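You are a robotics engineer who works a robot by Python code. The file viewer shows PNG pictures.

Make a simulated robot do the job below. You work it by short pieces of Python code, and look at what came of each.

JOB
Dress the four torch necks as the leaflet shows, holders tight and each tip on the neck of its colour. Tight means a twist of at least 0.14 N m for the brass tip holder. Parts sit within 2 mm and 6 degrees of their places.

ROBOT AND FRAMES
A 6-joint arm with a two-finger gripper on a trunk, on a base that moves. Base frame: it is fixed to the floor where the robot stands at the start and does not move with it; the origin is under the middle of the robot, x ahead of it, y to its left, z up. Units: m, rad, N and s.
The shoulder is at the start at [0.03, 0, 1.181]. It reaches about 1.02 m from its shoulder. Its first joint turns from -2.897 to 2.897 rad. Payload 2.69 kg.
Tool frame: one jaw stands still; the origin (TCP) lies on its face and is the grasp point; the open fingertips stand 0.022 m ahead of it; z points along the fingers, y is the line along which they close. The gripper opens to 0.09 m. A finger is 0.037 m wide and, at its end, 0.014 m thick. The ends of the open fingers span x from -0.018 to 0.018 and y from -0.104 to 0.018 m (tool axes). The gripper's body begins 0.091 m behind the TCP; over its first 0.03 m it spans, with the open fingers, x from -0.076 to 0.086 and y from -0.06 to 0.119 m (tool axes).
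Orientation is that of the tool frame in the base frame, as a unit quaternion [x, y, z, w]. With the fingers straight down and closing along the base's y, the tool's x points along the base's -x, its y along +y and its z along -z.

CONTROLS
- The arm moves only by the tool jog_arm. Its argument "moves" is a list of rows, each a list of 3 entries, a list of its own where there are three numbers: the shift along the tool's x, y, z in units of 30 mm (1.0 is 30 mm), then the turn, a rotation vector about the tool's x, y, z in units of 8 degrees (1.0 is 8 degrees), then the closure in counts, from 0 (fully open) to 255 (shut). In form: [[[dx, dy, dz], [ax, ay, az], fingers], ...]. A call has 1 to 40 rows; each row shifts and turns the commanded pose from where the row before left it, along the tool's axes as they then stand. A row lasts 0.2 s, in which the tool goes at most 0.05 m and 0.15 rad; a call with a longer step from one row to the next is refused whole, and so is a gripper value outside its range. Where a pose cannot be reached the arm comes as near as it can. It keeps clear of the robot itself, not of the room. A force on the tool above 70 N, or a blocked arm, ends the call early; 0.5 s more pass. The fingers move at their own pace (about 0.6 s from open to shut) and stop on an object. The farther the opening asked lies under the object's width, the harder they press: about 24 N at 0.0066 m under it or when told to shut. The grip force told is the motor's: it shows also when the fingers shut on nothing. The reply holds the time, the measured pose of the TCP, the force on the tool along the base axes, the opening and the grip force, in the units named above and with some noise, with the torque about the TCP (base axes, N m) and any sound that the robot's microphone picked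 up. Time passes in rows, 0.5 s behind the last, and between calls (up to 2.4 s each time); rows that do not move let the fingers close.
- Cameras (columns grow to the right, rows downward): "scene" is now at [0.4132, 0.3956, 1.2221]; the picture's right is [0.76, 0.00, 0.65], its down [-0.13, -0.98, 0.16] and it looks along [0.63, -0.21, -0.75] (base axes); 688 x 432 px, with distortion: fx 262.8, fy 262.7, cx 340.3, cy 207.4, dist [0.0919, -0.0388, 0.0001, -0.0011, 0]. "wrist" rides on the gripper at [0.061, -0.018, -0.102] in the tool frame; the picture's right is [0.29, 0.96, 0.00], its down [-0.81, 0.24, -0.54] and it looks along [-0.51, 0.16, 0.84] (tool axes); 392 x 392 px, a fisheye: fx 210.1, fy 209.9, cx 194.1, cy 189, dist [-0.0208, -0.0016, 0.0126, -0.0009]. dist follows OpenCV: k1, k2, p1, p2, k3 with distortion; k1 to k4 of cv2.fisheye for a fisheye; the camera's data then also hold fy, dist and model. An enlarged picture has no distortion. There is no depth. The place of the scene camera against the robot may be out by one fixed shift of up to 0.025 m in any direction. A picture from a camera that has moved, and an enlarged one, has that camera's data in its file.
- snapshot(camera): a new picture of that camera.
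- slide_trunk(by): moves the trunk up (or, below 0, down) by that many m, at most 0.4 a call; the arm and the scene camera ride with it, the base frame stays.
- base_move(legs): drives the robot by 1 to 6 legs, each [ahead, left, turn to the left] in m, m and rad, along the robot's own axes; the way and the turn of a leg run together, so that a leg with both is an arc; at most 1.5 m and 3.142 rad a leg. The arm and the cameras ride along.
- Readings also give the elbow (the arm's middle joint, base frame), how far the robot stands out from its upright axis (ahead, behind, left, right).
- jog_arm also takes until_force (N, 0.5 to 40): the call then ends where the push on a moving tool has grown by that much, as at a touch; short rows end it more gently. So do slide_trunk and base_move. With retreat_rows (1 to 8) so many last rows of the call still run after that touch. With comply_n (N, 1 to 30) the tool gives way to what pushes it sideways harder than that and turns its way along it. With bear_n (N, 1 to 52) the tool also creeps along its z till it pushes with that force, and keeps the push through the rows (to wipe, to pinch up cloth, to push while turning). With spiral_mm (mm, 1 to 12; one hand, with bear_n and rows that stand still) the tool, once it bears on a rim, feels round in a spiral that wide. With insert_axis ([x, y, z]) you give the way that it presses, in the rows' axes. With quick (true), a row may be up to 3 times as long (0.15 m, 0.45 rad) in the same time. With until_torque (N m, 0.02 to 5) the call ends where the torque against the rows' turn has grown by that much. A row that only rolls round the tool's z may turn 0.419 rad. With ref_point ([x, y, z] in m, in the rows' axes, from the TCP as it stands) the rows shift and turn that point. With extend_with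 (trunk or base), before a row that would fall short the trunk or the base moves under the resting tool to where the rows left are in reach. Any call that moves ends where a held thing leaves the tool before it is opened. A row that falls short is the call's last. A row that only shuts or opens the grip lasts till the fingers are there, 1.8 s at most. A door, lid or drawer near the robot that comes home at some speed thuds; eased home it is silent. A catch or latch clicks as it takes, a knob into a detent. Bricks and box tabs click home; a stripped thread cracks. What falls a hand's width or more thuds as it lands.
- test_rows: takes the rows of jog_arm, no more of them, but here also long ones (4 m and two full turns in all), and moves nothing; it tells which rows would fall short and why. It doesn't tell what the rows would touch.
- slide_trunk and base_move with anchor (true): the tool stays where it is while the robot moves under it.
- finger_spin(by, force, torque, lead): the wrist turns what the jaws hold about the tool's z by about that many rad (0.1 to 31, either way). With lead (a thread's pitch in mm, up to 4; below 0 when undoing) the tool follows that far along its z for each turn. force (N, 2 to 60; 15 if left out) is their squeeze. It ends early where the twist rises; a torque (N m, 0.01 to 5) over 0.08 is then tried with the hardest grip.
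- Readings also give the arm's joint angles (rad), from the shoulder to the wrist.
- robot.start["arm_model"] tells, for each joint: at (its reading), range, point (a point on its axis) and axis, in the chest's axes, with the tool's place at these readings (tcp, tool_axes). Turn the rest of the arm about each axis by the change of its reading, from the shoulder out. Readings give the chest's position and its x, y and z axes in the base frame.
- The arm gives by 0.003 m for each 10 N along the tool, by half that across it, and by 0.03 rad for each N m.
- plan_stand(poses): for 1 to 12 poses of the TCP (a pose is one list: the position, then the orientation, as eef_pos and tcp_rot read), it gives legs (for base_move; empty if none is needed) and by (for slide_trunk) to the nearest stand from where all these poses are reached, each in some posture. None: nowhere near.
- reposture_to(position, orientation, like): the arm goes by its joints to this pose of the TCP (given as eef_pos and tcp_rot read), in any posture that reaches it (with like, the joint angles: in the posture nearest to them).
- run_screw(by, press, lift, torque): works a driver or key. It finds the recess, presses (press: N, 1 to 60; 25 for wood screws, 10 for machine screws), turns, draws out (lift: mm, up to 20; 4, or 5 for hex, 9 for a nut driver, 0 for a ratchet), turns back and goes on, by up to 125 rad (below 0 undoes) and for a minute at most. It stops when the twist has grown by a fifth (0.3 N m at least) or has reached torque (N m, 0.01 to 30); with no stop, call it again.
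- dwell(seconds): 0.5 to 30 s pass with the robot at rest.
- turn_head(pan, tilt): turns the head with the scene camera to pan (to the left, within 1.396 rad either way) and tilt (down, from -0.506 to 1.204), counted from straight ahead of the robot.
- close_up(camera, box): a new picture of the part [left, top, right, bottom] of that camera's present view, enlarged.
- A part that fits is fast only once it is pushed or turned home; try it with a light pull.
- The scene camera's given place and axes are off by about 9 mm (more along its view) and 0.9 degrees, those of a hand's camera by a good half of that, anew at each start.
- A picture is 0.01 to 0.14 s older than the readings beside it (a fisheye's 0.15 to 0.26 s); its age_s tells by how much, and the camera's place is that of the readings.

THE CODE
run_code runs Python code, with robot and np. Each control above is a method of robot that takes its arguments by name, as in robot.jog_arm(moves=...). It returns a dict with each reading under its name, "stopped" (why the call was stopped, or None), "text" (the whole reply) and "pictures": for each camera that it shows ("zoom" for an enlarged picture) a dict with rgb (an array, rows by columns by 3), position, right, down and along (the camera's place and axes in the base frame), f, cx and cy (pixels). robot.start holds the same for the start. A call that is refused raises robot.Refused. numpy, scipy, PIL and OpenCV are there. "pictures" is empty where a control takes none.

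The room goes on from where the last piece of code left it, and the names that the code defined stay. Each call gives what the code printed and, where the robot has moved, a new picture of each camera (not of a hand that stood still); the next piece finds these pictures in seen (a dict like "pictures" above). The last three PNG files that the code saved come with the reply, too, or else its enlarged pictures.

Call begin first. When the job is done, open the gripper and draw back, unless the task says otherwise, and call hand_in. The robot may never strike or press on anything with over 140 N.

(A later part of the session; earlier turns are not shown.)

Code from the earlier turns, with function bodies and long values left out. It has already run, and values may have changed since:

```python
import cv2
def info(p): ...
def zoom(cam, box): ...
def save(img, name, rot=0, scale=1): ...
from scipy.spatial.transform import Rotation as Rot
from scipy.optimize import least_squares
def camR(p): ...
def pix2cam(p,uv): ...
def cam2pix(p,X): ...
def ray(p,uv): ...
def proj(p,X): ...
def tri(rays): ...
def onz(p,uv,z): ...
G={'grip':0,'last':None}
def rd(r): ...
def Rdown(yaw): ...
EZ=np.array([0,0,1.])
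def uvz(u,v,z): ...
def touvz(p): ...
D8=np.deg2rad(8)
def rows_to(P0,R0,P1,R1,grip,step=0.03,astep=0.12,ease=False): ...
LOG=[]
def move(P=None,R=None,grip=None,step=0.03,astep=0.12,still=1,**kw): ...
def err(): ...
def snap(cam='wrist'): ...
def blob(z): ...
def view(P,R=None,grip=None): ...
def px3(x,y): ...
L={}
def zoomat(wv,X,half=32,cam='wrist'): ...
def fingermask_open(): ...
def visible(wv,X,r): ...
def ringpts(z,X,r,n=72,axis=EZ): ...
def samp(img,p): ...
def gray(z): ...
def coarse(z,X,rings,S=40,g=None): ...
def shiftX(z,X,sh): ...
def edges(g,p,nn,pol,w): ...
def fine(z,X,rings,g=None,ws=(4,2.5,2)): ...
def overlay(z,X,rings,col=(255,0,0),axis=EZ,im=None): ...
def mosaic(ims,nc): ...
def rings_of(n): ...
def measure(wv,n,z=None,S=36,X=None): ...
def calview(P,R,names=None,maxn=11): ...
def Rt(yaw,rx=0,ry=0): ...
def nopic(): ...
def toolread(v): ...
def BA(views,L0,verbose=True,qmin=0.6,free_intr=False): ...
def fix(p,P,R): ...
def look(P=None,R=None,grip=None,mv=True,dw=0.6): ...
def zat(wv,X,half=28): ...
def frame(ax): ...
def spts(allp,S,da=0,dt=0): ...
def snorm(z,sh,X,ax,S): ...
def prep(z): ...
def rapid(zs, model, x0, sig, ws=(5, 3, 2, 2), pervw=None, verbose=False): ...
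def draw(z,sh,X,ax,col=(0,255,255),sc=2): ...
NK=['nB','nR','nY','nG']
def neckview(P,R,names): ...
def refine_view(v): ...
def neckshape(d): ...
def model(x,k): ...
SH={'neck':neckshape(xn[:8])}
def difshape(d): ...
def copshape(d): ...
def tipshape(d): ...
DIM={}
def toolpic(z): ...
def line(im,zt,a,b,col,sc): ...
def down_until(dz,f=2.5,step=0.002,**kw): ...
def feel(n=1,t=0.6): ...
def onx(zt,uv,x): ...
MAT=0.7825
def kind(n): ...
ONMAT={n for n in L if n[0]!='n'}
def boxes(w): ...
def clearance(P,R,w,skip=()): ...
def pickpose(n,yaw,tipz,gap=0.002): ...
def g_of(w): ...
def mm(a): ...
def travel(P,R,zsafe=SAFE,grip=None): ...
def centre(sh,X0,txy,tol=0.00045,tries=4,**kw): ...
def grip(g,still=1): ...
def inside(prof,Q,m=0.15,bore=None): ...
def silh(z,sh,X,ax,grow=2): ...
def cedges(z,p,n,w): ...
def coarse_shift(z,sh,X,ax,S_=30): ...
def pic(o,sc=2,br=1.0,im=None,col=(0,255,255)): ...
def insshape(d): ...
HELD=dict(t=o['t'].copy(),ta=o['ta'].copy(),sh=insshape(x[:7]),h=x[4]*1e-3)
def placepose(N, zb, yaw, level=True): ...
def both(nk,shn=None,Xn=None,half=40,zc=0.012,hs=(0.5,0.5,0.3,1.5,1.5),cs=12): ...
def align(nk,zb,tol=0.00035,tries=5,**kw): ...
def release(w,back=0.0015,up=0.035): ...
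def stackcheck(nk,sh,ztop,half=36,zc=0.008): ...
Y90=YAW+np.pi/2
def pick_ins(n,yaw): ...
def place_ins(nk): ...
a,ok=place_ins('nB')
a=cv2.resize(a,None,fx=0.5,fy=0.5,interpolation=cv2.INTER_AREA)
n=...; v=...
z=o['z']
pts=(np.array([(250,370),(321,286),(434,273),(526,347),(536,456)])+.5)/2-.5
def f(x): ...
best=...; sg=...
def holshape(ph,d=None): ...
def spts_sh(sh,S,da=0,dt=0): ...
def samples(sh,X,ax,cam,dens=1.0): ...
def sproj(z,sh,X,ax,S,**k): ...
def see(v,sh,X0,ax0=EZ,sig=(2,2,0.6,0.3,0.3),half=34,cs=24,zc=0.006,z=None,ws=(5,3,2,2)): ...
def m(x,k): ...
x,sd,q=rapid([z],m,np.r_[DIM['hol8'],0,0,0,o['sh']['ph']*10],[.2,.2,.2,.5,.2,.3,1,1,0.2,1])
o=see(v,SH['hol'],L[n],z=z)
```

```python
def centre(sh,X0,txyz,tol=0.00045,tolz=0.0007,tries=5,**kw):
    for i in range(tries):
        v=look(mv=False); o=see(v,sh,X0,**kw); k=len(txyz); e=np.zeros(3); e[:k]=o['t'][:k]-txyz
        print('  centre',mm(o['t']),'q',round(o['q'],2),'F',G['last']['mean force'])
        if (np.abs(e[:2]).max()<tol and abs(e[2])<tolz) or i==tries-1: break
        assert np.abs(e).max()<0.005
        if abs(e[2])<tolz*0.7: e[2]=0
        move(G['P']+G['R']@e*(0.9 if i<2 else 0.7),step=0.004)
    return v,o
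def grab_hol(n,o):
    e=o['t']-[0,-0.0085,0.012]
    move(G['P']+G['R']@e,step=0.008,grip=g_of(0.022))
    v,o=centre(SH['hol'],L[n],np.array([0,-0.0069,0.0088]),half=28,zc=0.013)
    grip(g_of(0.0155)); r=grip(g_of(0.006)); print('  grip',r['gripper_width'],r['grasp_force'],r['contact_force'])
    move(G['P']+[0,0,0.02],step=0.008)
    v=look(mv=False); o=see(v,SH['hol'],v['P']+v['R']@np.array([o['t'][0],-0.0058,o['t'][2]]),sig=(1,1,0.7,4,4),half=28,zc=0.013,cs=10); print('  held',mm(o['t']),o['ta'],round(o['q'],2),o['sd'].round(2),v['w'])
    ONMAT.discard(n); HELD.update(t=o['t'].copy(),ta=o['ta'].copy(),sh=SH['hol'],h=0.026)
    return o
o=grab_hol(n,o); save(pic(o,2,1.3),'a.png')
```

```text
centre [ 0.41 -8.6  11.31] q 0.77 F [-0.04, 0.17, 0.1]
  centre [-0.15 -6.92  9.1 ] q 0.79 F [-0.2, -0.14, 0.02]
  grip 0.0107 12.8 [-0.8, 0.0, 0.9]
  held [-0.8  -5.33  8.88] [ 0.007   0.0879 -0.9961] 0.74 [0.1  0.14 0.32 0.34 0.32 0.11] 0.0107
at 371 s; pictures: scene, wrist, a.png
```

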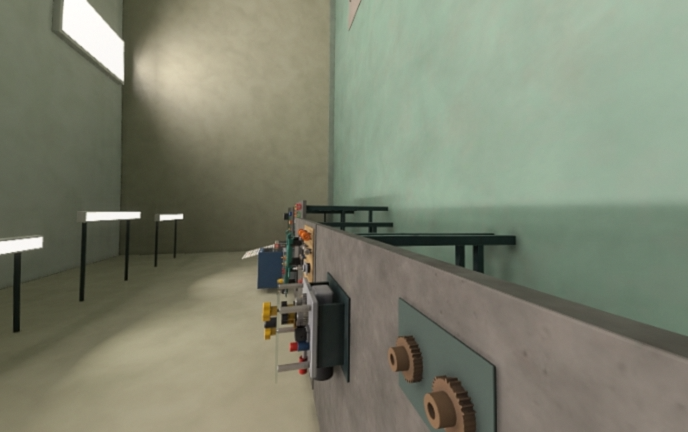

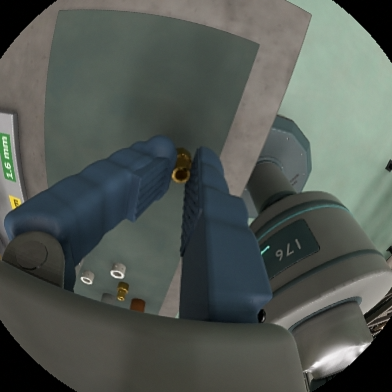

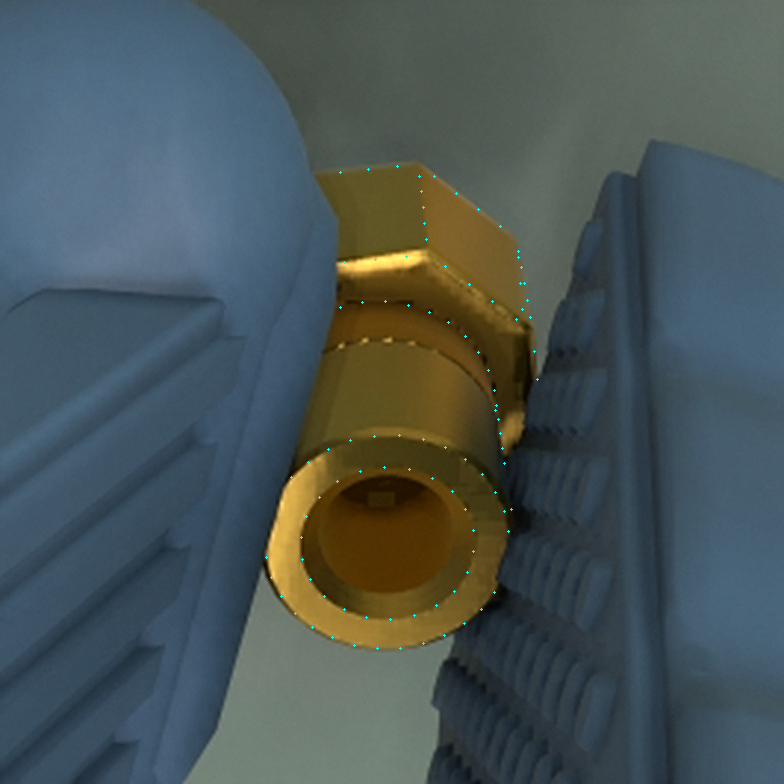

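```python
STACK={n:[(SH['ins'],0.9280)] for n in NK}
def both(nk,shn=None,Xn=None,half=40,zc=0.012,hs=(0.5,0.5,0.3,1.5,1.5),cs=12):
    v=look(mv=False); Xh=v['P']+v['R']@HELD['t']; ah=v['R']@HELD['ta']
    z=zat(v,Xh-ah*(HELD['h']+zc),half)
    oh=see(v,HELD['sh'],Xh,ah,sig=hs,z=z,cs=0,ws=(4,3,2,2))
    z2=dict(z); occ=silh(z,HELD['sh'],oh['X'],oh['ax'],3); X=L[nk] if Xn is None else Xn
    for it in range(2):
        z2['_occ']=occ.copy()
        if shn is None:
            for s_,zt in STACK[nk]: z2['_occ']|=silh(z,s_,np.r_[X[:2],zt+X[2]-L[nk][2]],EZ,5)
        on=see(v,shn or SH['neck'],X if it==0 else np.r_[X[:2],(L[nk] if Xn is None else Xn)[2]],sig=(1.5,1.5,0.5,0.15,0.15),z=z2,cs=cs if it==0 else 6); X=on['X']
    b=oh['X']-oh['ax']*HELD['h']; e=on['X']-b
    return v,oh,on,e
nk='nG'; YS=Y90+0.7
P,R=placepose(L[nk],L[nk][2]+0.006,YS); travel(P,R,zsafe=1.01); print(err(),G['last']['joint angles'])
v,oh,on,e=both(nk,zc=0.006); print(mm(oh['t']),oh['ta'],oh['q'],oh['sd'].round(2),'ax',oh['ax'],'neck',mm(on['X']-L[nk]),on['q'],on['sd'].round(2),'e',mm(e))
save(pic(on,im=pic(oh,2,1.2),col=(255,0,255)),'a.png')
```

```text
(array([-0.7, -0.3,  1.2]), array([-0.0034, -0.0023, -0.0056])) [-0.141, 0.548, 0.0, 1.422, -0.086, 1.211, -2.517]
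[-0.85 -5.29  8.84] [-0.0011  0.092  -0.9958] 0.8131465298179719 [0.14 0.04 0.25 0.42 0.36 0.12] ax [-0.012   0.0024  0.9999] neck [0.6  0.13 0.12] 0.9074074074074074 [0.15 0.09 0.48 0.15 0.15] e [ 0.52  0.13 -6.73]
at 378 s; pictures: scene, wrist, a.png
```

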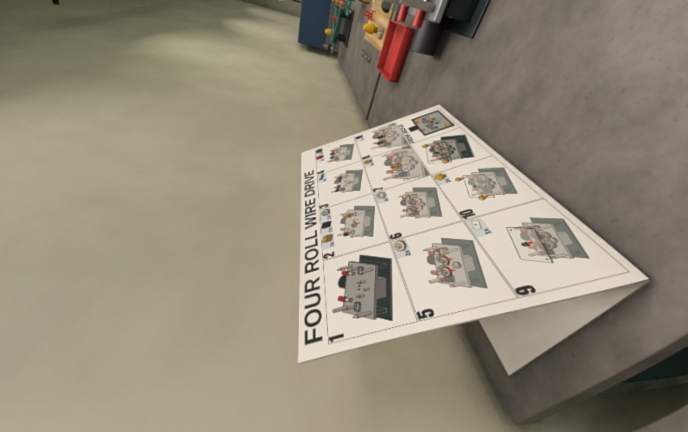

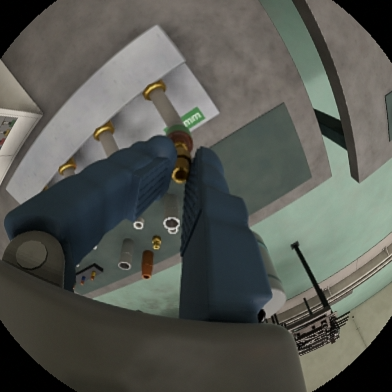

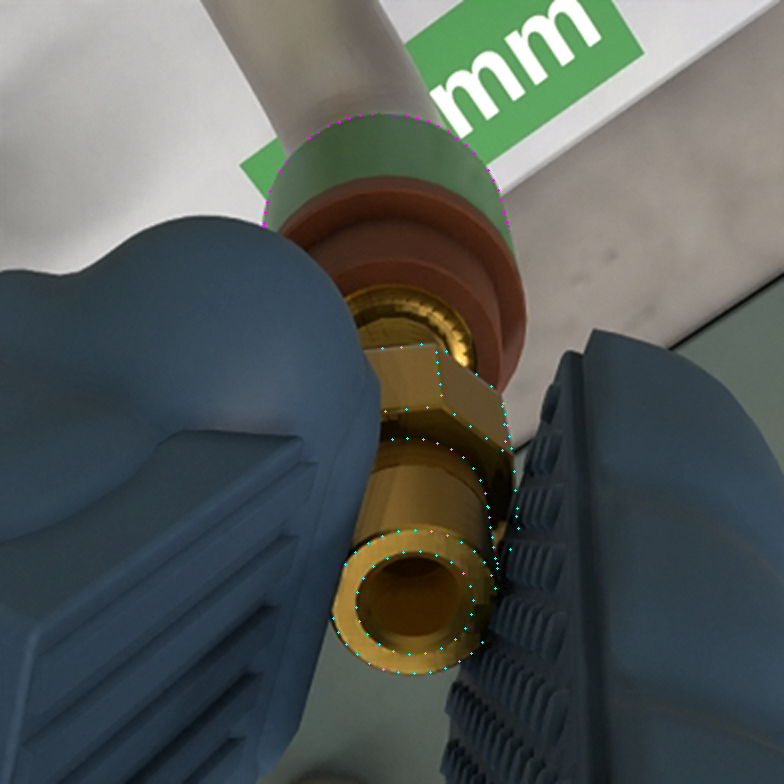

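```python
v,oh,on,e,hb=align(nk,0.9364+0.002,zc=0.004); ze=v['eef'][2]
r=down_until(0.012,2.5,0.001); zb=hb-(ze-r['eef_pos'][2]); print('  down',bool(r['stopped']),r['contact_force'],'bottom z',mm(zb))
v,oh,on,e=both(nk,zc=0.002); print(mm(oh['t']),oh['ta'],'ax',oh['ax'],'e',mm(e),G['last']['mean force'])
save(pic(on,im=pic(oh,2,1.2),col=(255,0,255)),'a.png')
```

```text
align e [0.48 0.14] bottom z 943.11 q 0.81 0.93 tilt [-1.2  0.2] F [0.11, 0.06, -0.21]
  align e [ 0.54 -0.35] bottom z 937.88 q 0.73 0.94 tilt [-0.9  0.5] F [0.14, -0.02, -0.06]
  align e [-0.32  0.16] bottom z 936.65 q 0.75 0.96 tilt [-1.2  0.5] F [0.3, -0.04, -0.51]
  align e [-0.36 -0.29] bottom z 938.14 q 0.8 0.98 tilt [-1.   0.2] F [-0.29, 0.16, -0.09]
  align e [0.42 0.29] bottom z 939.64 q 0.74 0.96 tilt [-0.8  0.5] F [0.01, -0.09, -0.27]
  down True [-0.3, 0.2, -0.1] bottom z 933.74
[-0.72 -5.36  8.92] [ 0.0071  0.0853 -0.9963] ax [0.0001 0.0058 1.    ] e [0.24 0.01 3.08] [0.41, 0.1, -1.05]
at 386 s; pictures: scene, wrist, a.png
```

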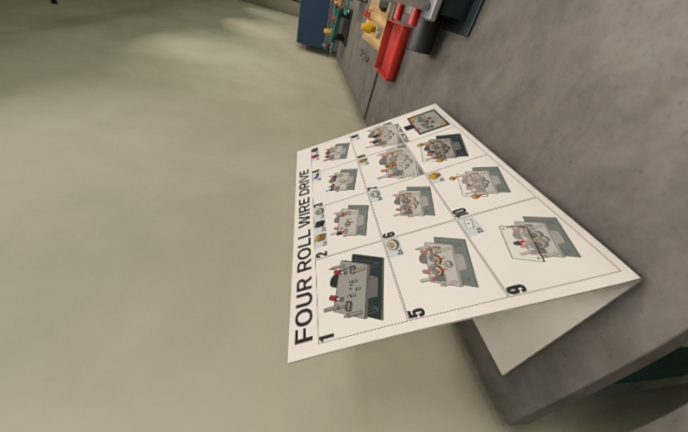

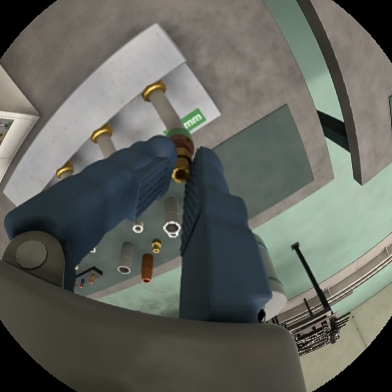

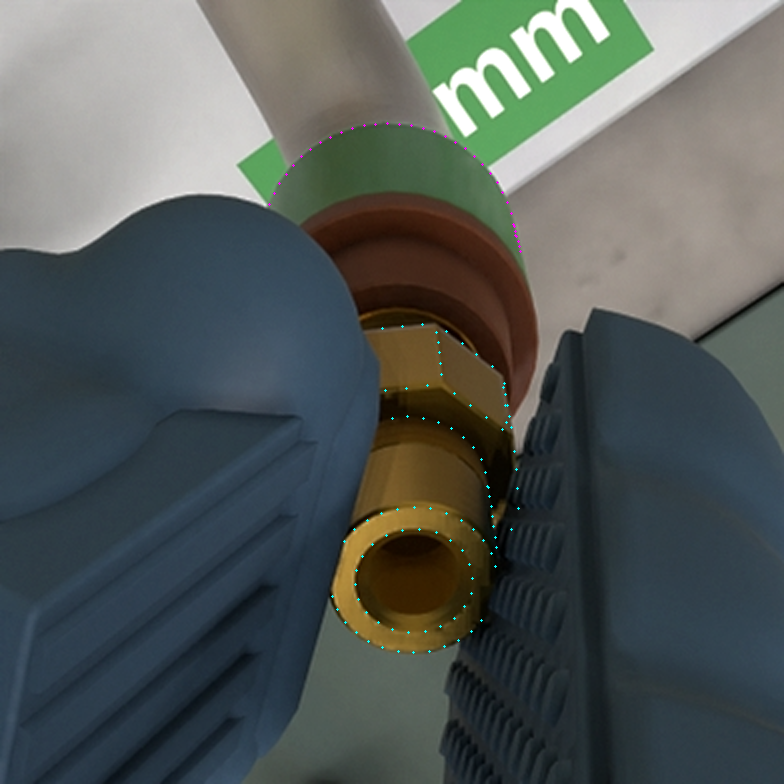

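```python
def twist(th,dz=0.0,astep=0.14,C=None,**kw):
    # clockwise from above by th about the upright line through C (commanded coordinates), sinking by dz
    P0,R0=G['P'].copy(),G['R'].copy()
    C=P0+R0@(HELD['t']-HELD['ta']*HELD['h']*0.8) if C is None else C
    def at(s):
        Q=Rot.from_euler('z',-th*s).as_matrix(); return C+Q@(P0-C)-[0,0,dz*s],Q@R0
    n=int(np.ceil(abs(th)/astep)); rows=[]; assert n<=40
    for i in range(n):
        (Pa,Ra),(Pb,Rb)=at(i/n),at((i+1)/n)
        rows.append([(Ra.T@(Pb-Pa)/0.03).tolist(),(Rot.from_matrix(Ra.T@Rb).as_rotvec()/D8).tolist(),G['grip']])
    r=robot.jog_arm(moves=rows,**kw); G['last']=r; s=1.0
    if r['stopped']:
        Rm=Rot.from_quat(r['tcp_rot']).as_matrix(); ss=np.linspace(0,1,2001)
        s=ss[np.argmin([np.linalg.norm(at(x)[1]-Rm) for x in ss])]
    G['P'],G['R']=at(s); r['turned']=th*s
    return r
def rep(r): 
    print('  ',r['stopped'],'turned',round(r.get('turned',0),2),'z',r['eef_pos'][2],'F',r['contact_force'],'T',r['torque'],'w',r['gripper_width'],r['grasp_force'],'j7',r['joint angles'][6],[ (k,r[k]) for k in r if 'sound' in k or 'hear' in k])
move(G['P']-[0,0,0.001]); print(feel(2))
r=twist(np.pi,0.0005,until_torque=0.09); rep(r); print(r['text'].split('\n')[-2:])
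print(feel(3))
v,oh,on,e=both(nk,zc=0.002); print(mm(oh['t']),oh['ta'],'ax',oh['ax'],'e',mm(e),G['last']['mean force'],oh['sh']['ph'])
save(pic(on,im=pic(oh,2,1.2),col=(255,0,255)),'a.png')
```

```text
(array([0.8313, 0.0498, 0.969 ]), array([0.045, 1.52 , 0.87 ]), array([-0.01 ,  0.   , -0.005]))
   None turned 3.14 z 0.9678 F [1.2, 3.2, 1.0] T [0.03, -0.03, 0.01] w 0.0105 14.1 j7 0.508 []
['chest axes: [[1.0, 0.0001, -0.0035], [-0.0001, 1.0, -0.0007], [0.0035, 0.0007, 1.0]]', 'head pan, tilt: [1.347, 0.002]']
(array([0.8347, 0.0581, 0.9678]), array([2.3267, 2.9833, 0.6733]), array([ 0.0067, -0.02  ,  0.0067]))
[-0.83 -5.31  8.84] [ 0.007   0.0792 -0.9968] ax [-0.0036 -0.0087  1.    ] e [-0.48 -0.07  4.06] [1.93, 2.83, 0.45] 0.3247917549214243
at 396 s; pictures: scene, wrist, a.png
```

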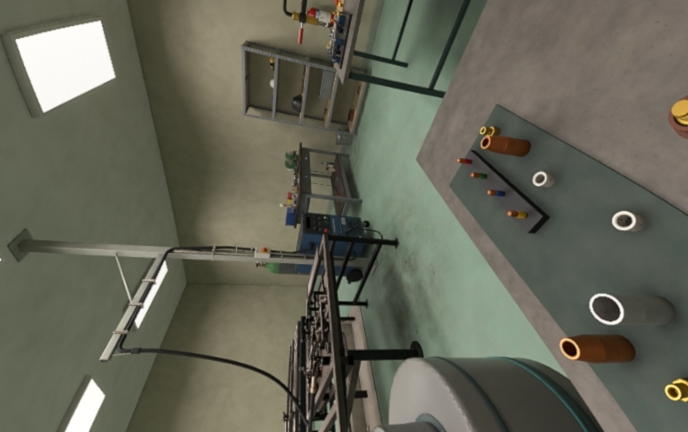

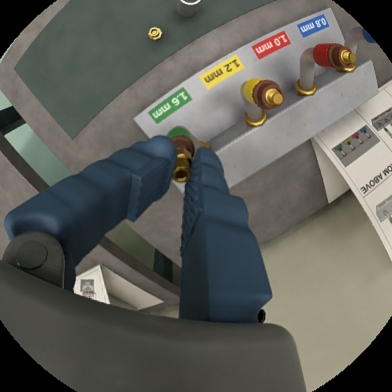

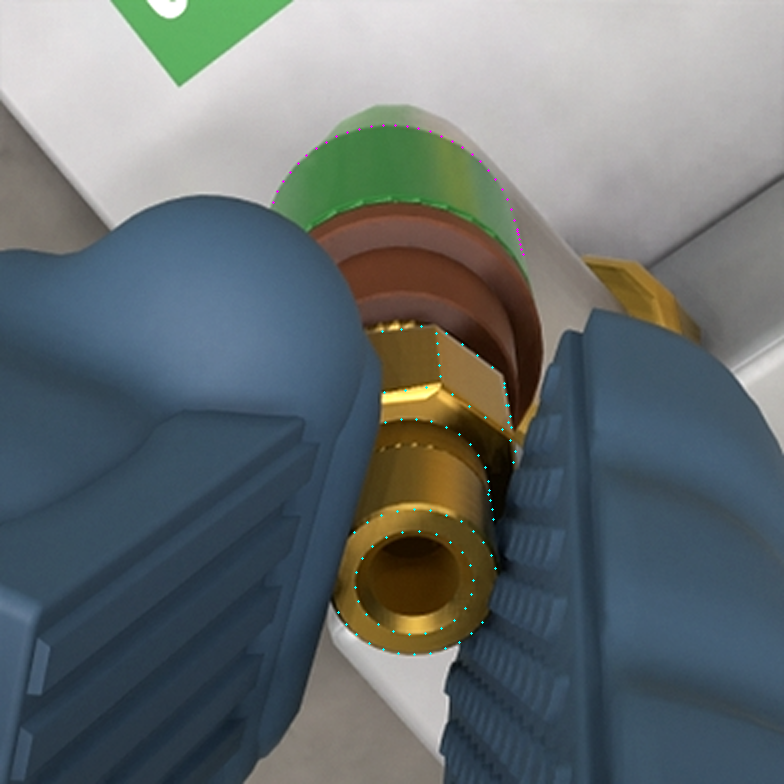

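```python
def ease(k=0.00015,fz=None,n=2):
    p,f,t=feel(n); d=np.r_[f[:2]*k,0]
    if fz is not None: d[2]=(f[2]-fz)*0.0003
    move(G['P']+d,step=0.004); return f
print(ease())
r=twist(2.25,0.0006,until_torque=0.09); rep(r); print(feel(3))
move(G['P']+[0,0,0.0015],step=0.001); print('pull',feel(3))
move(G['P']-[0,0,0.0015],step=0.001); print('back',feel(2))
v,oh,on,e=both(nk,zc=0.002); print(mm(oh['t']),oh['ta'],'ax',oh['ax'],'e',mm(e),G['last']['mean force'],oh['sh']['ph'])
nopic()
```

```text
[2.22 2.81 0.49]
   None turned 2.25 z 0.9669 F [-0.8, -1.2, -1.3] T [-0.02, 0.02, 0.03] w 0.0105 14.2 j7 2.883 []
(array([0.8364, 0.0507, 0.9669]), array([-1.2567, -1.3   , -2.09  ]), array([-0.0267,  0.0067, -0.0233]))
pull (array([0.8359, 0.0509, 0.9688]), array([ 0.8867, -0.8533, -2.79  ]), array([-0.0033, -0.01  ,  0.0367]))
back (array([0.836 , 0.0508, 0.9689]), array([-1.795,  1.01 ,  1.055]), array([0.04 , 0.035, 0.015]))
[-0.24 -5.47  9.13] [ 0.0068  0.0857 -0.9963] ax [0.0009 0.0033 1.    ] e [-0.03 -0.01  3.89] [-2.12, 0.83, 1.19] 0.45792673290191344
at 409 s; pictures: scene, wrist, a.png
```

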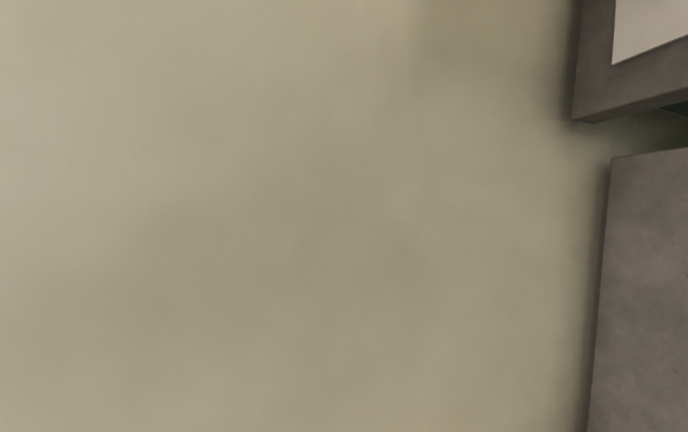

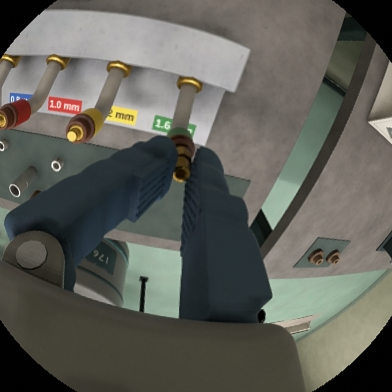

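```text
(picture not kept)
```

```python
def yaw_of(R): return np.arctan2(-R[0,1],R[1,1])
def axis_pose(C,yaw,t): R=Rdown(yaw); return np.array(C)-R@np.array(t),R
def unwind(first=False):
    # open, stand off the shank, level, and roll back to the start of the wrist's range
    C=G['P']+G['R']@HELD['t']
    grip(g_of(0.021))
    move(*axis_pose(C,yaw_of(G['R']),[0,-0.0095,0.0110]),step=0.004,astep=0.05)
    j7=G['last']['joint angles'][6]; back=min(j7+2.8,5.6)
    r=twist(-back,0,C=C); 
    return C
def see_hol(nk,ztop):
    v=look(mv=False); X=np.r_[L[nk][:2],ztop]; z=zat(v,X-[0,0,0.026],40)
    oh=see(v,SH['hol'],X,sig=(1,1,1.0,1.5,1.5),z=z,cs=14,ws=(4,3,2,2))
    z2=dict(z); z2['_occ']=silh(z,oh['sh'],oh['X'],oh['ax'],3)
    for s_,zt in STACK[nk][:1]: z2['_occ']|=silh(z,s_,np.r_[oh['X'][:2],zt],EZ,5)
    on=see(v,SH['neck'],L[nk],sig=(1.5,1.5,0.5,0.15,0.15),z=z2,cs=10)
    print('  holder t',mm(oh['t']),'top-neck',mm(oh['X']-on['X']),'abs z',mm(oh['X'][2]),'tilt%',(oh['ax'][:2]*100).round(1),'q',round(oh['q'],2),round(on['q'],2),'ph',round(oh['sh']['ph'],2))
    return v,oh,on
C=unwind(); rep(G['last'])
v,oh,on=see_hol(nk,0.9582)
save(pic(on,im=pic(oh,2,1.2),col=(255,0,255)),'a.png')
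```

```text
None turned -5.6 z 0.9693 F [-0.5, 0.2, 0.3] T [0.01, -0.02, -0.02] w 0.0214 0.1 j7 -2.793 []
  holder t [ 0.56 -8.92 11.47] top-neck [-0.35  0.03 21.27] abs z 957.97 tilt% [-0.3 -0. ] q 0.79 0.94 ph 0.41
at 421 s; pictures: scene, wrist, a.png
```

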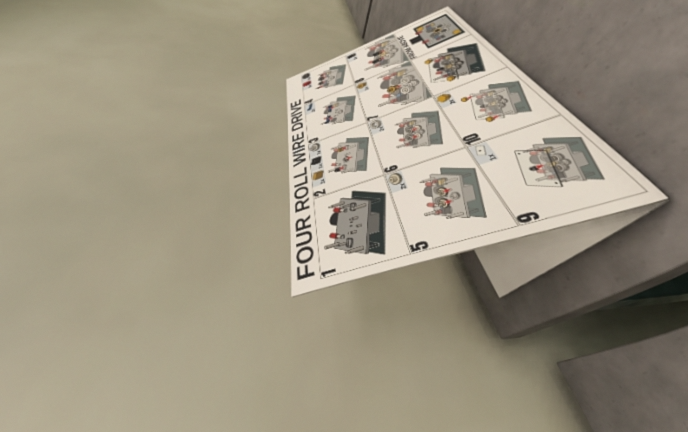

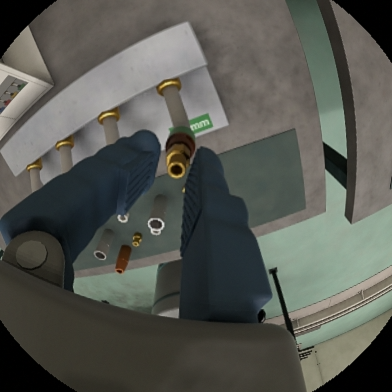

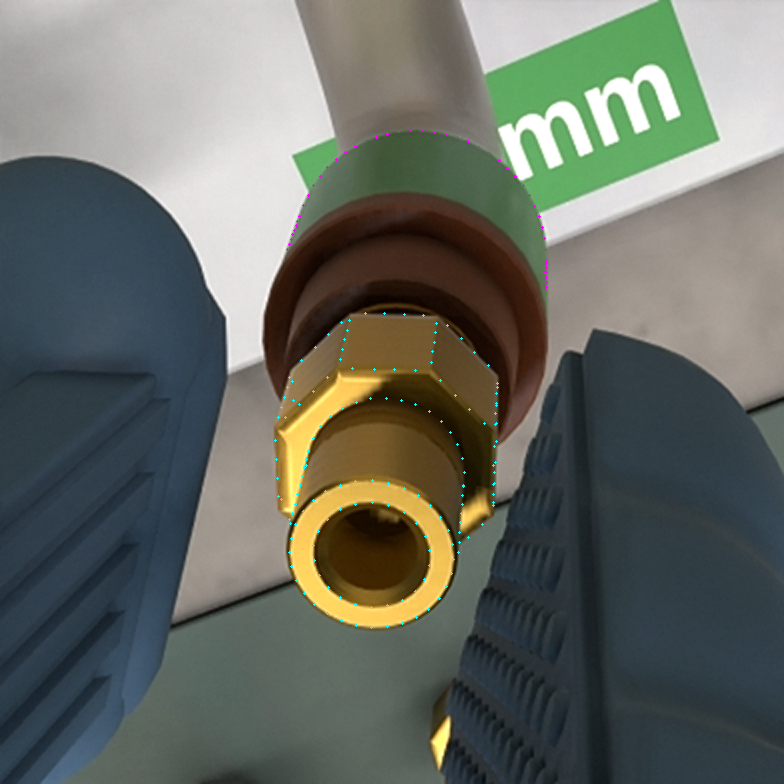

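```python
def regrip(nk,oh,gw=0.006):
    e=oh['t']-[0,-0.0060,0.0090]; move(G['P']+G['R']@e,step=0.003)
    grip(g_of(0.0155)); r=grip(g_of(gw) if gw>0 else 255)
    HELD.update(t=np.array([0,-0.0057,0.009]),ta=np.array([0,0,-1.]),sh=SH['hol'],h=0.026)
    f=ease(fz=0); p,f2,t=feel(1); print('  grip',r['gripper_width'],r['grasp_force'],'F',f.round(1),'->',f2.round(1))
def stroke(th=None,ut=0.09):
    j7=G['last']['joint angles'][6]; th=min(2.8-j7,5.6) if th is None else th
    r=twist(th,0.0015*th/2/np.pi,until_torque=ut); rep(r); return r
regrip(nk,oh); r=stroke()
if not r['stopped']:
    print(feel(2)); unwind(); v,oh,on=see_hol(nk,oh['X'][2]-0.0013)
nopic()
```

```text
grip 0.0109 12.6 F [0.6 1.8 1. ] -> [0.9 2.2 1.3]
   None turned 5.59 z 0.9676 F [-0.9, 1.3, 0.3] T [-0.01, -0.02, 0.04] w 0.0101 11.8 j7 2.808 []
(array([0.8348, 0.05  , 0.9676]), array([-0.21 ,  1.575, -0.09 ]), array([-0.01 , -0.01 ,  0.005]))
  holder t [ -0.57 -10.4   12.21] top-neck [-0.36  0.12 19.82] abs z 956.45 tilt% [-0.4 -0. ] q 0.79 0.98 ph 0.31
at 447 s; pictures: scene, wrist, a.png
```

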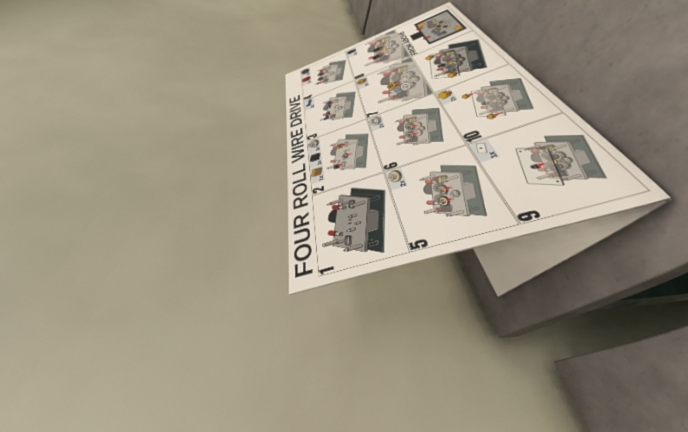

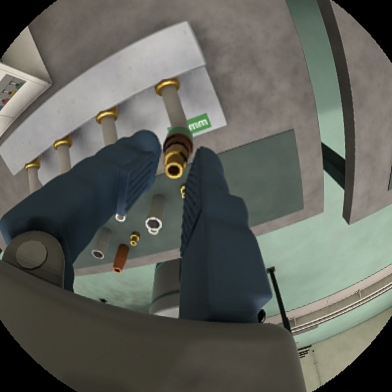

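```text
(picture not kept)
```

```python
regrip(nk,oh); r=stroke()
print(feel(4))
if not r['stopped']:
    unwind(); v,oh,on=see_hol(nk,oh['X'][2]-0.0013)
nopic()
```

```text
grip 0.0104 12.3 F [0.6 1.8 1. ] -> [0.8 2.5 0.6]
   None turned 5.6 z 0.966 F [-0.2, 1.7, 2.0] T [-0.04, 0.0, 0.02] w 0.0096 10.2 j7 2.806 []
(array([0.835 , 0.0499, 0.966 ]), array([0.0025, 1.7225, 1.105 ]), array([-0.0125,  0.0075, -0.0025]))
  holder t [-0.78 -9.84 12.53] top-neck [-0.33  0.08 18.54] abs z 955.17 tilt% [-0.3 -0.3] q 0.8 0.99 ph 0.15
at 474 s; pictures: scene, wrist, a.png
```

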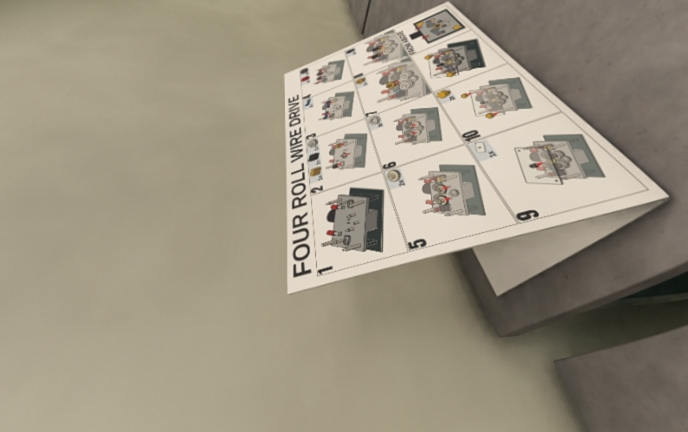

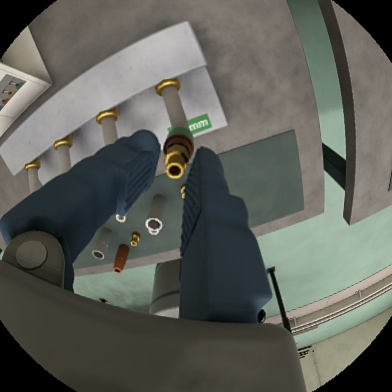

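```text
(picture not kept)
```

```python
def tq(n=6):
    p,f,t=feel(n,0.5); c=G['R']@HELD['t']   # torque about the holder's axis
    return float(t[2]-(c[0]*f[1]-c[1]*f[0])),f
print('free',feel(6)[2])
regrip(nk,oh,gw=0); print('start',tq())
tot=0
for i in range(2):
    r=twist(2.0,0.0015*2/6.283,astep=0.05,until_torque=0.08); rep(r); tot+=r['turned']
    if r['stopped']: break
print(tot,tq())
nopic()
```

```text
free [ 0.0017  0.     -0.0033]
  grip 0.01 23.8 F [1.2 2.1 0.1] -> [ 0.2 -1.2  0.2]
start (-0.0012150412982471273, array([-0.2   , -1.2033,  0.0367]))
   None turned 2.0 z 0.9649 F [2.7, -2.7, -0.1] T [0.07, 0.14, 0.0] w 0.0096 24.5 j7 -0.778 []
   stopped in row 30: the held thing left the tool; the commanded pose is now the measured one turned 1.41 z 0.9652 F [-0.5, -0.3, -0.1] T [-0.02, -0.02, 0.0] w 0.0002 18.6 j7 0.63 []
3.4130000000000003 (0.0004866050759964412, array([-0.1183, -0.0383,  0.0867]))
at 504 s; pictures: scene, wrist, a.png
```

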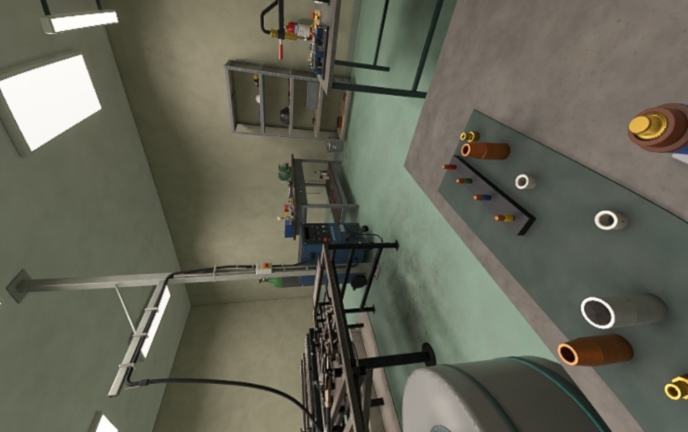

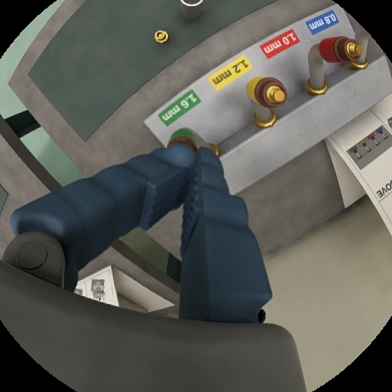

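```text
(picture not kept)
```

```python
print(r['text'])
v=look(mv=False); print(mm(v['R'].T@(L[nk]-v['P'])), mm(v['P']), mm(G['P']))
z=zat(v,L[nk],40); im=np.clip(z['rgb']*1.5,0,255).astype(np.uint8)
save(im,'a.png',0,2)
```

```text
time_s: 500.8
eef_pos: [0.8353, 0.0622, 0.9652]
tcp_rot: [0.248, 0.969, -0.002, -0.003]
contact_force: [-0.5, -0.3, -0.1]
torque: [-0.02, -0.02, 0.0]
gripper_width: 0.0002
grasp_force: 18.6
joint angles: [-0.127, 0.552, 0.0, 1.447, -0.002, 1.145, 0.63]
elbow: [0.481, 0.0175, 1.3275]
joints allow a turn about the tool's z of: [2.269, -3.491]
trunk travel left (down, up): [-0.07, 0.47]
robot x, y, heading: [0.2045, -0.0139, 0.004]
stands out: [0.692, 0.27, 0.27, 0.27]
chest position: [0.2091, -0.0149, 1.0017]
chest axes: [[1.0, 0.0002, -0.0034], [-0.0002, 1.0, -0.0004], [0.0034, 0.0004, 1.0]]
head pan, tilt: [1.347, 0.002]
stopped in row 30: the held thing left the tool; the commanded pose is now the measured one
[-1.47 -7.75 29.03] [835.91  62.13 965.4 ] [836.36  60.5  960.51]
at 504 s; pictures: scene, wrist, a.png
```

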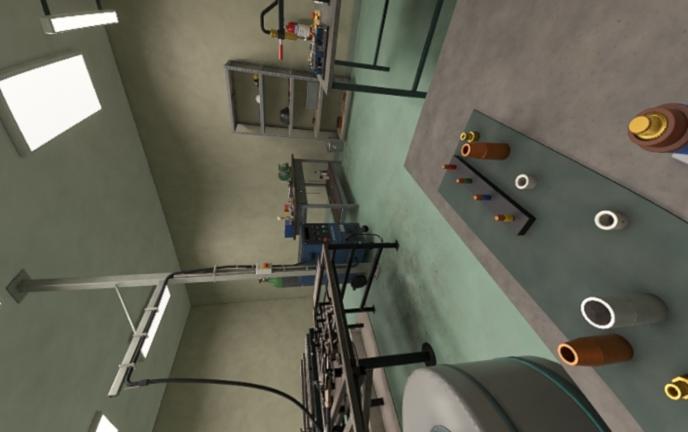

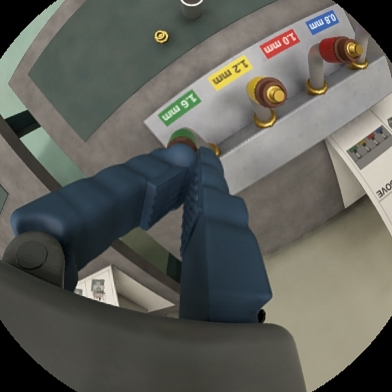

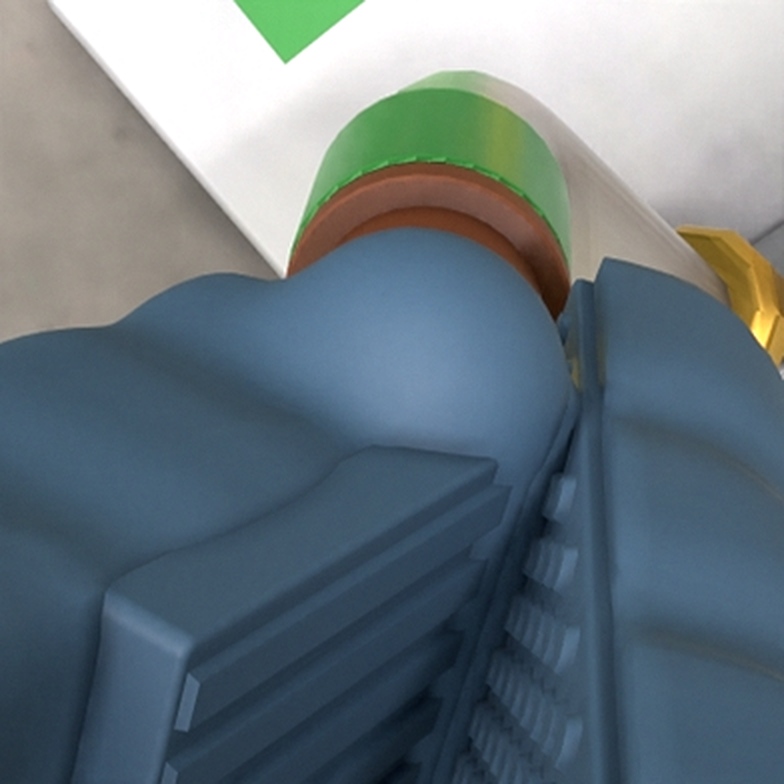

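```python
for P_,R_,e_,re_ in LOG[-22:]: print(mm(P_),round(yaw_of(R_),2),mm(e_),(re_*1000).round(0))
```

```text
[656.86 -83.81 816.31] 1.99 [-1.66  0.81  1.09] [-5.  3. -2.]
[656.86 -83.81 836.31] 1.99 [-0.26  0.71  0.89] [-1.  3. -2.]
[ 656.86  -83.81 1010.  ] 1.99 [-1.06  2.11  1.5 ] [-1.  3. -2.]
[ 832.01   50.16 1010.  ] 2.69 [-0.81  1.74  0.5 ] [-3. -2. -6.]
[832.01  50.16 977.72] 2.69 [-0.71 -0.26  1.18] [-3. -2. -6.]
[832.44  50.29 973.  ] 2.69 [-2.84  0.21  1.3 ] [-3. -2. -6.]
[832.93  49.97 973.  ] 2.69 [-1.23 -0.27 -1.3 ] [-3. -2. -6.]
[832.7   50.08 974.76] 2.69 [ 0.5   1.52 -0.96] [-3. -2. -6.]
[832.46  49.87 974.76] 2.69 [-1.16  0.93  0.24] [-3. -2. -6.]
[832.46  49.87 968.  ] 2.69 [-1.16 -0.07  1.  ] [-1. -1. -6.]
[835.4  59.1 967.5] -0.45 [-0.7 -1.   0.3] [  3.  -1. -10.]
[836.7   50.91 968.4 ] -2.7 [-0.3  -0.21 -1.4 ] [-2.  2.  3.]
[836.7   50.91 966.9 ] -2.7 [-0.8  -0.11  2.  ] [-2.  2.  3.]
[838.16  46.11 968.58] -2.7 [-0.96 -0.31  2.42] [-6. -1.  1.]
[833.08  48.17 966.12] 2.9 [-1.18  0.63  1.88] [-0. -4. -6.]
[833.17  48.44 966.42] 2.9 [-0.47  1.76  0.78] [ 0.  0. -4.]
[838.69  45.44 967.09] -2.69 [-1.09 -0.34  1.41] [ -4.  -1. -10.]
[832.81  49.14 963.88] 2.91 [-0.41 -1.14  2.82] [-6.  3. -9.]
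[832.9   49.41 964.17] 2.91 [-0.5  -1.31  2.23] [-2. -4. -7.]
[838.37  46.43 964.83] -2.69 [-0.17  0.07  3.57] [-3. -3. -4.]
[832.15  49.63 961.3 ] 2.91 [-0.25 -1.13  5.  ] [-2.  4. -7.]
[832.32  49.95 961.32] 2.91 [ 0.28 -0.15  3.88] [-11.   5.  -5.]
at 504 s; pictures: none, as the robot has not moved
```

```python
def resync(v=None):
    v=look(mv=False) if v is None else v
    G['P']=v['P'].copy(); return v
G['P']=v['P'].copy(); G['R']=Rot.from_quat(r['tcp_rot']).as_matrix()
move(G['P']+[0,0,0.006],step=0.003); print(err(),G['last']['contact_force'])
grip(g_of(0.021)); move(R=Rdown(yaw_of(G['R'])))
v,oh,on=see_hol(nk,0.9545); print(mm(v['P']-G['P']))
save(pic(on,im=pic(oh,2,1.2),col=(255,0,255)),'a.png')
```

```text
(array([ 1.2, -1.3,  1.1]), array([0., 0., 0.])) [0.1, 0.4, -0.1]
  holder t [-0.12 -7.36 17.37] top-neck [ 0.19 -0.06 18.14] abs z 954.65 tilt% [0.1 0.1] q 0.77 0.97 ph 0.75
[ 0.11 -0.8   0.63]
at 508 s; pictures: scene, wrist, a.png
```

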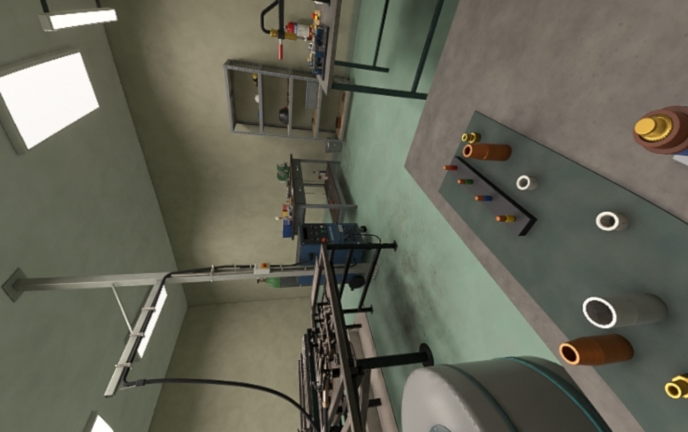

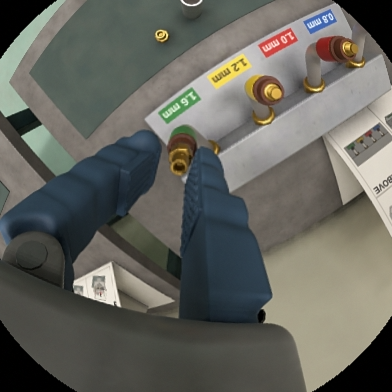

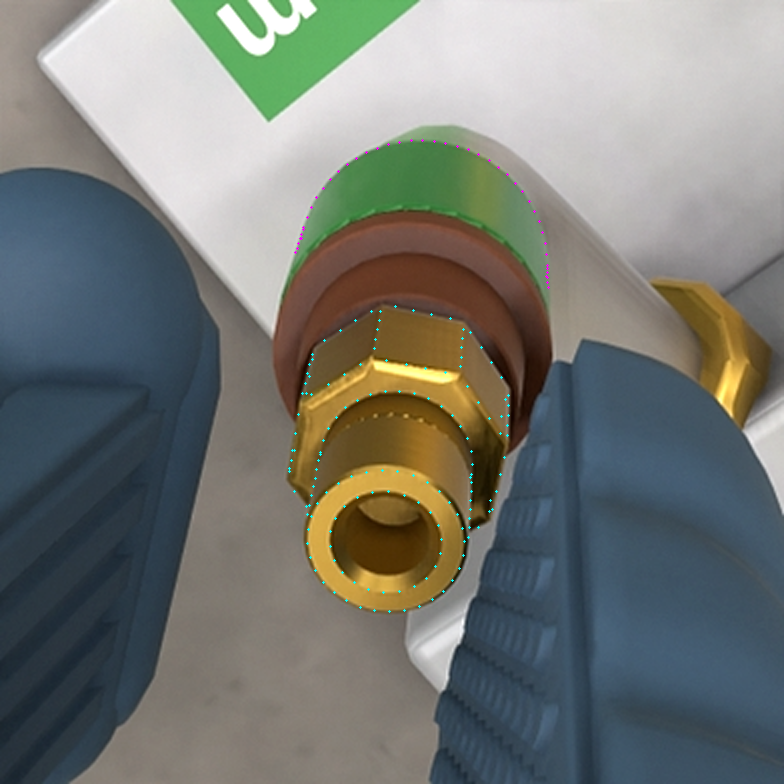

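```python
def regrip(nk,oh,gw=0.006):
    e=oh['t']-[0,-0.0068,0.0115]; move(G['P']+G['R']@e,step=0.003)
    X=oh['X']
    v,o=centre(SH['hol'],X,np.array([0,-0.0065]),tol=0.0005,tries=3,half=28,zc=0.013,cs=12)
    r=down_until(o['t'][2]-0.0078+0.003,2.5,0.001); 
    if not r['stopped']: print('  no shoulder felt')
    grip(g_of(0.0155)); r=grip(g_of(gw) if gw>0 else 255)
    p,f,t=feel(1); move(G['P']+np.r_[f[:2]*0.00015,min(0,f[2]-1.5)*0.0003],step=0.003)
    v=look(mv=False); o=see(v,SH['hol'],X,sig=(1,1,0.6,1,1),half=28,zc=0.013,cs=8)
    print('  grip',r['gripper_width'],r['grasp_force'],'F',f.round(1),'->',G['last']['mean force'],'t',mm(o['t']),'cmd err',mm(v['P']-G['P']))
    HELD.update(t=np.array([o['t'][0]*0.7,-0.0057,0.008]),ta=np.array([0,0,-1.]),sh=SH['hol'],h=0.026)
    return o
o=regrip(nk,oh,gw=0); print('start',tq())
r=twist(1.6,0.0003,astep=0.04,until_torque=0.08); rep(r); print(tq())
nopic()
```

```text
centre [-0.71 -6.9  11.99] q 0.73 F [-0.12, 0.0, -0.28]
  centre [-0.41 -6.52 12.11] q 0.72 F [-0.09, 0.06, 0.16]
  grip 0.01 24.3 F [-2.6 -3.3  3.5] -> [-1.7, -1.84, 3.2] t [-0.19 -5.35  8.7 ] cmd err [-0.79 -1.8  -0.05]
start (-0.008904232771352216, array([-1.5017, -1.8483,  3.3133]))
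   None turned 1.6 z 0.9631 F [-2.4, -2.7, 3.4] T [-0.06, -0.15, 0.04] w 0.01 23.8 j7 2.213 []
(0.011621782032022535, array([-1.6917, -2.4133,  3.3717]))
at 531 s; pictures: scene, wrist, a.png
```

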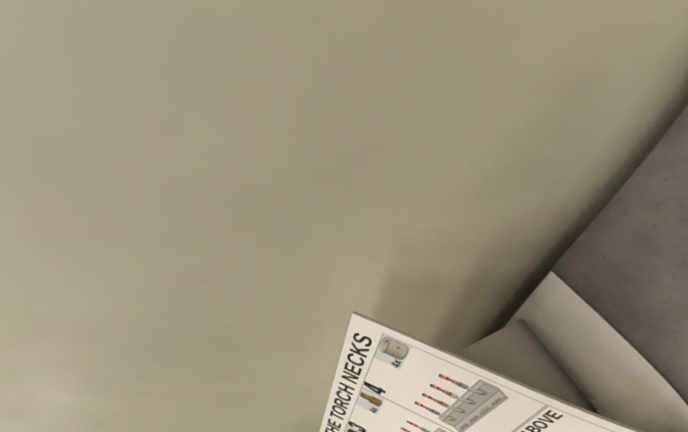

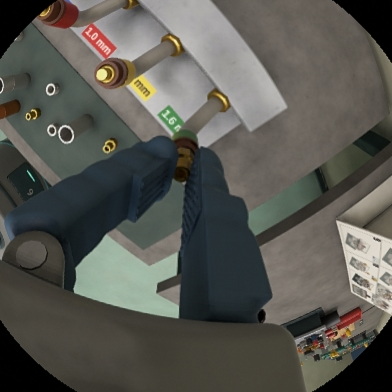

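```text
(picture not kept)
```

```python
def unwind(back=None):
    v=look(mv=False); G['P'][2]=v['P'][2] if abs(v['P'][2]-G['P'][2])>0.0015 else G['P'][2]
    C=G['P']+G['R']@HELD['t']
    grip(g_of(0.021))
    move(*axis_pose(C,yaw_of(G['R']),[0,-0.0095,0.0115]),step=0.004,astep=0.05)
    j7=G['last']['joint angles'][6]; back=min(j7+2.8,5.6) if back is None else back
    r=twist(-back,0,C=C)
r=twist(0.6,0.0001,astep=0.04,until_torque=0.08); rep(r); print(tq())
if not r['stopped']:
    unwind(); v,oh,on=see_hol(nk,0.9542); print(mm(v['P']-G['P']))
    save(pic(on,im=pic(oh,2,1.2),col=(255,0,255)),'a.png')
else: nopic()
```

```text
None turned 0.6 z 0.9628 F [0.1, -1.8, 1.0] T [-0.15, -0.11, 0.03] w 0.0095 23.6 j7 2.812 []
(0.00033903664745044224, array([ 0.3617, -2.5483,  0.8817]))
  holder t [ 0.06 -8.29 11.65] top-neck [-0.46  0.01 16.61] abs z 953.1 tilt% [-0.2 -0.3] q 0.83 1.0 ph 0.09
[ 1.22  1.29 -2.  ]
at 549 s; pictures: scene, wrist, a.png
```

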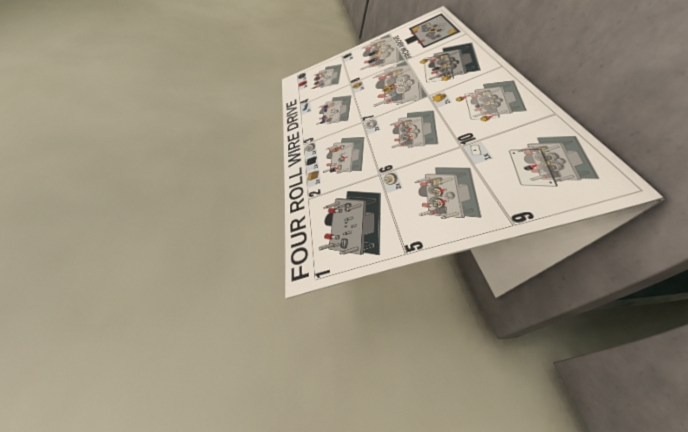

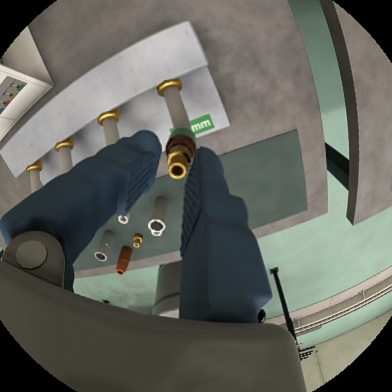

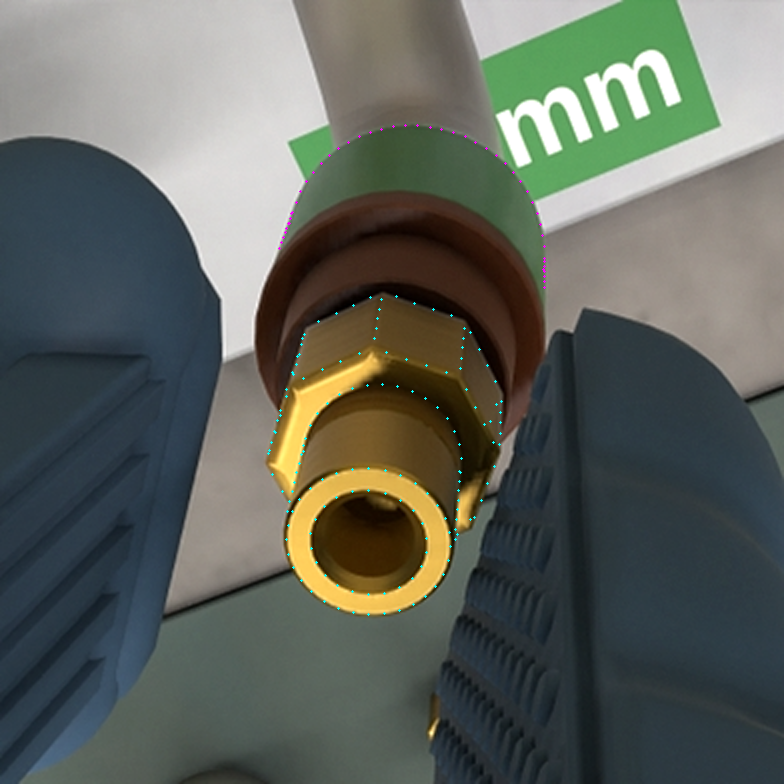

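```python
o=regrip(nk,oh,gw=0); tot=0
for i in range(3):
    r=twist(1.8,0.0004,astep=0.045,until_torque=0.08); rep(r); tot+=r['turned']
    if r['stopped']: break
print(tot,tq()); nopic()
```

```text
centre [-0.09 -6.7  11.69] q 0.75 F [0.12, -0.62, -0.18]
  grip 0.0102 23.8 F [1.3 2.8 1. ] -> [0.39, 1.58, 0.99] t [-0.51 -5.34  9.42] cmd err [ 0.75  1.4  -0.24]
   None turned 1.8 z 0.9636 F [4.7, -0.9, -0.3] T [0.04, 0.08, 0.03] w 0.0095 24.2 j7 -0.974 []
   stopped in row 24: the torque grew by the amount asked; the commanded pose is now the measured one turned 1.05 z 0.9631 F [-0.5, -2.1, 1.1] T [0.09, -0.02, 0.04] w 0.0092 24.1 j7 0.077 []
2.8467000000000002 (0.031209530373275816, array([-0.6517, -1.3633,  1.245 ]))
at 574 s; pictures: scene, wrist, a.png
```

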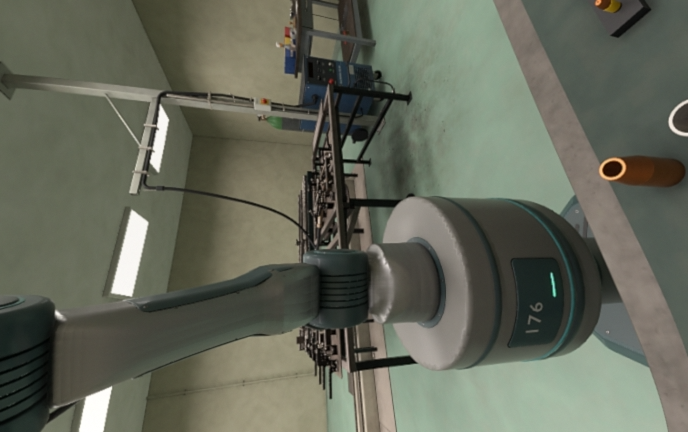

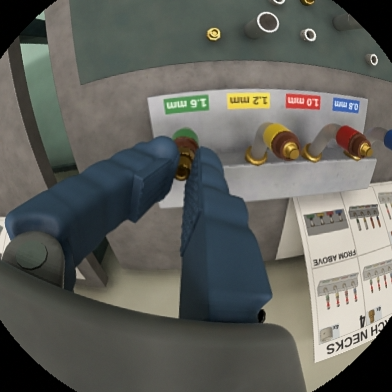

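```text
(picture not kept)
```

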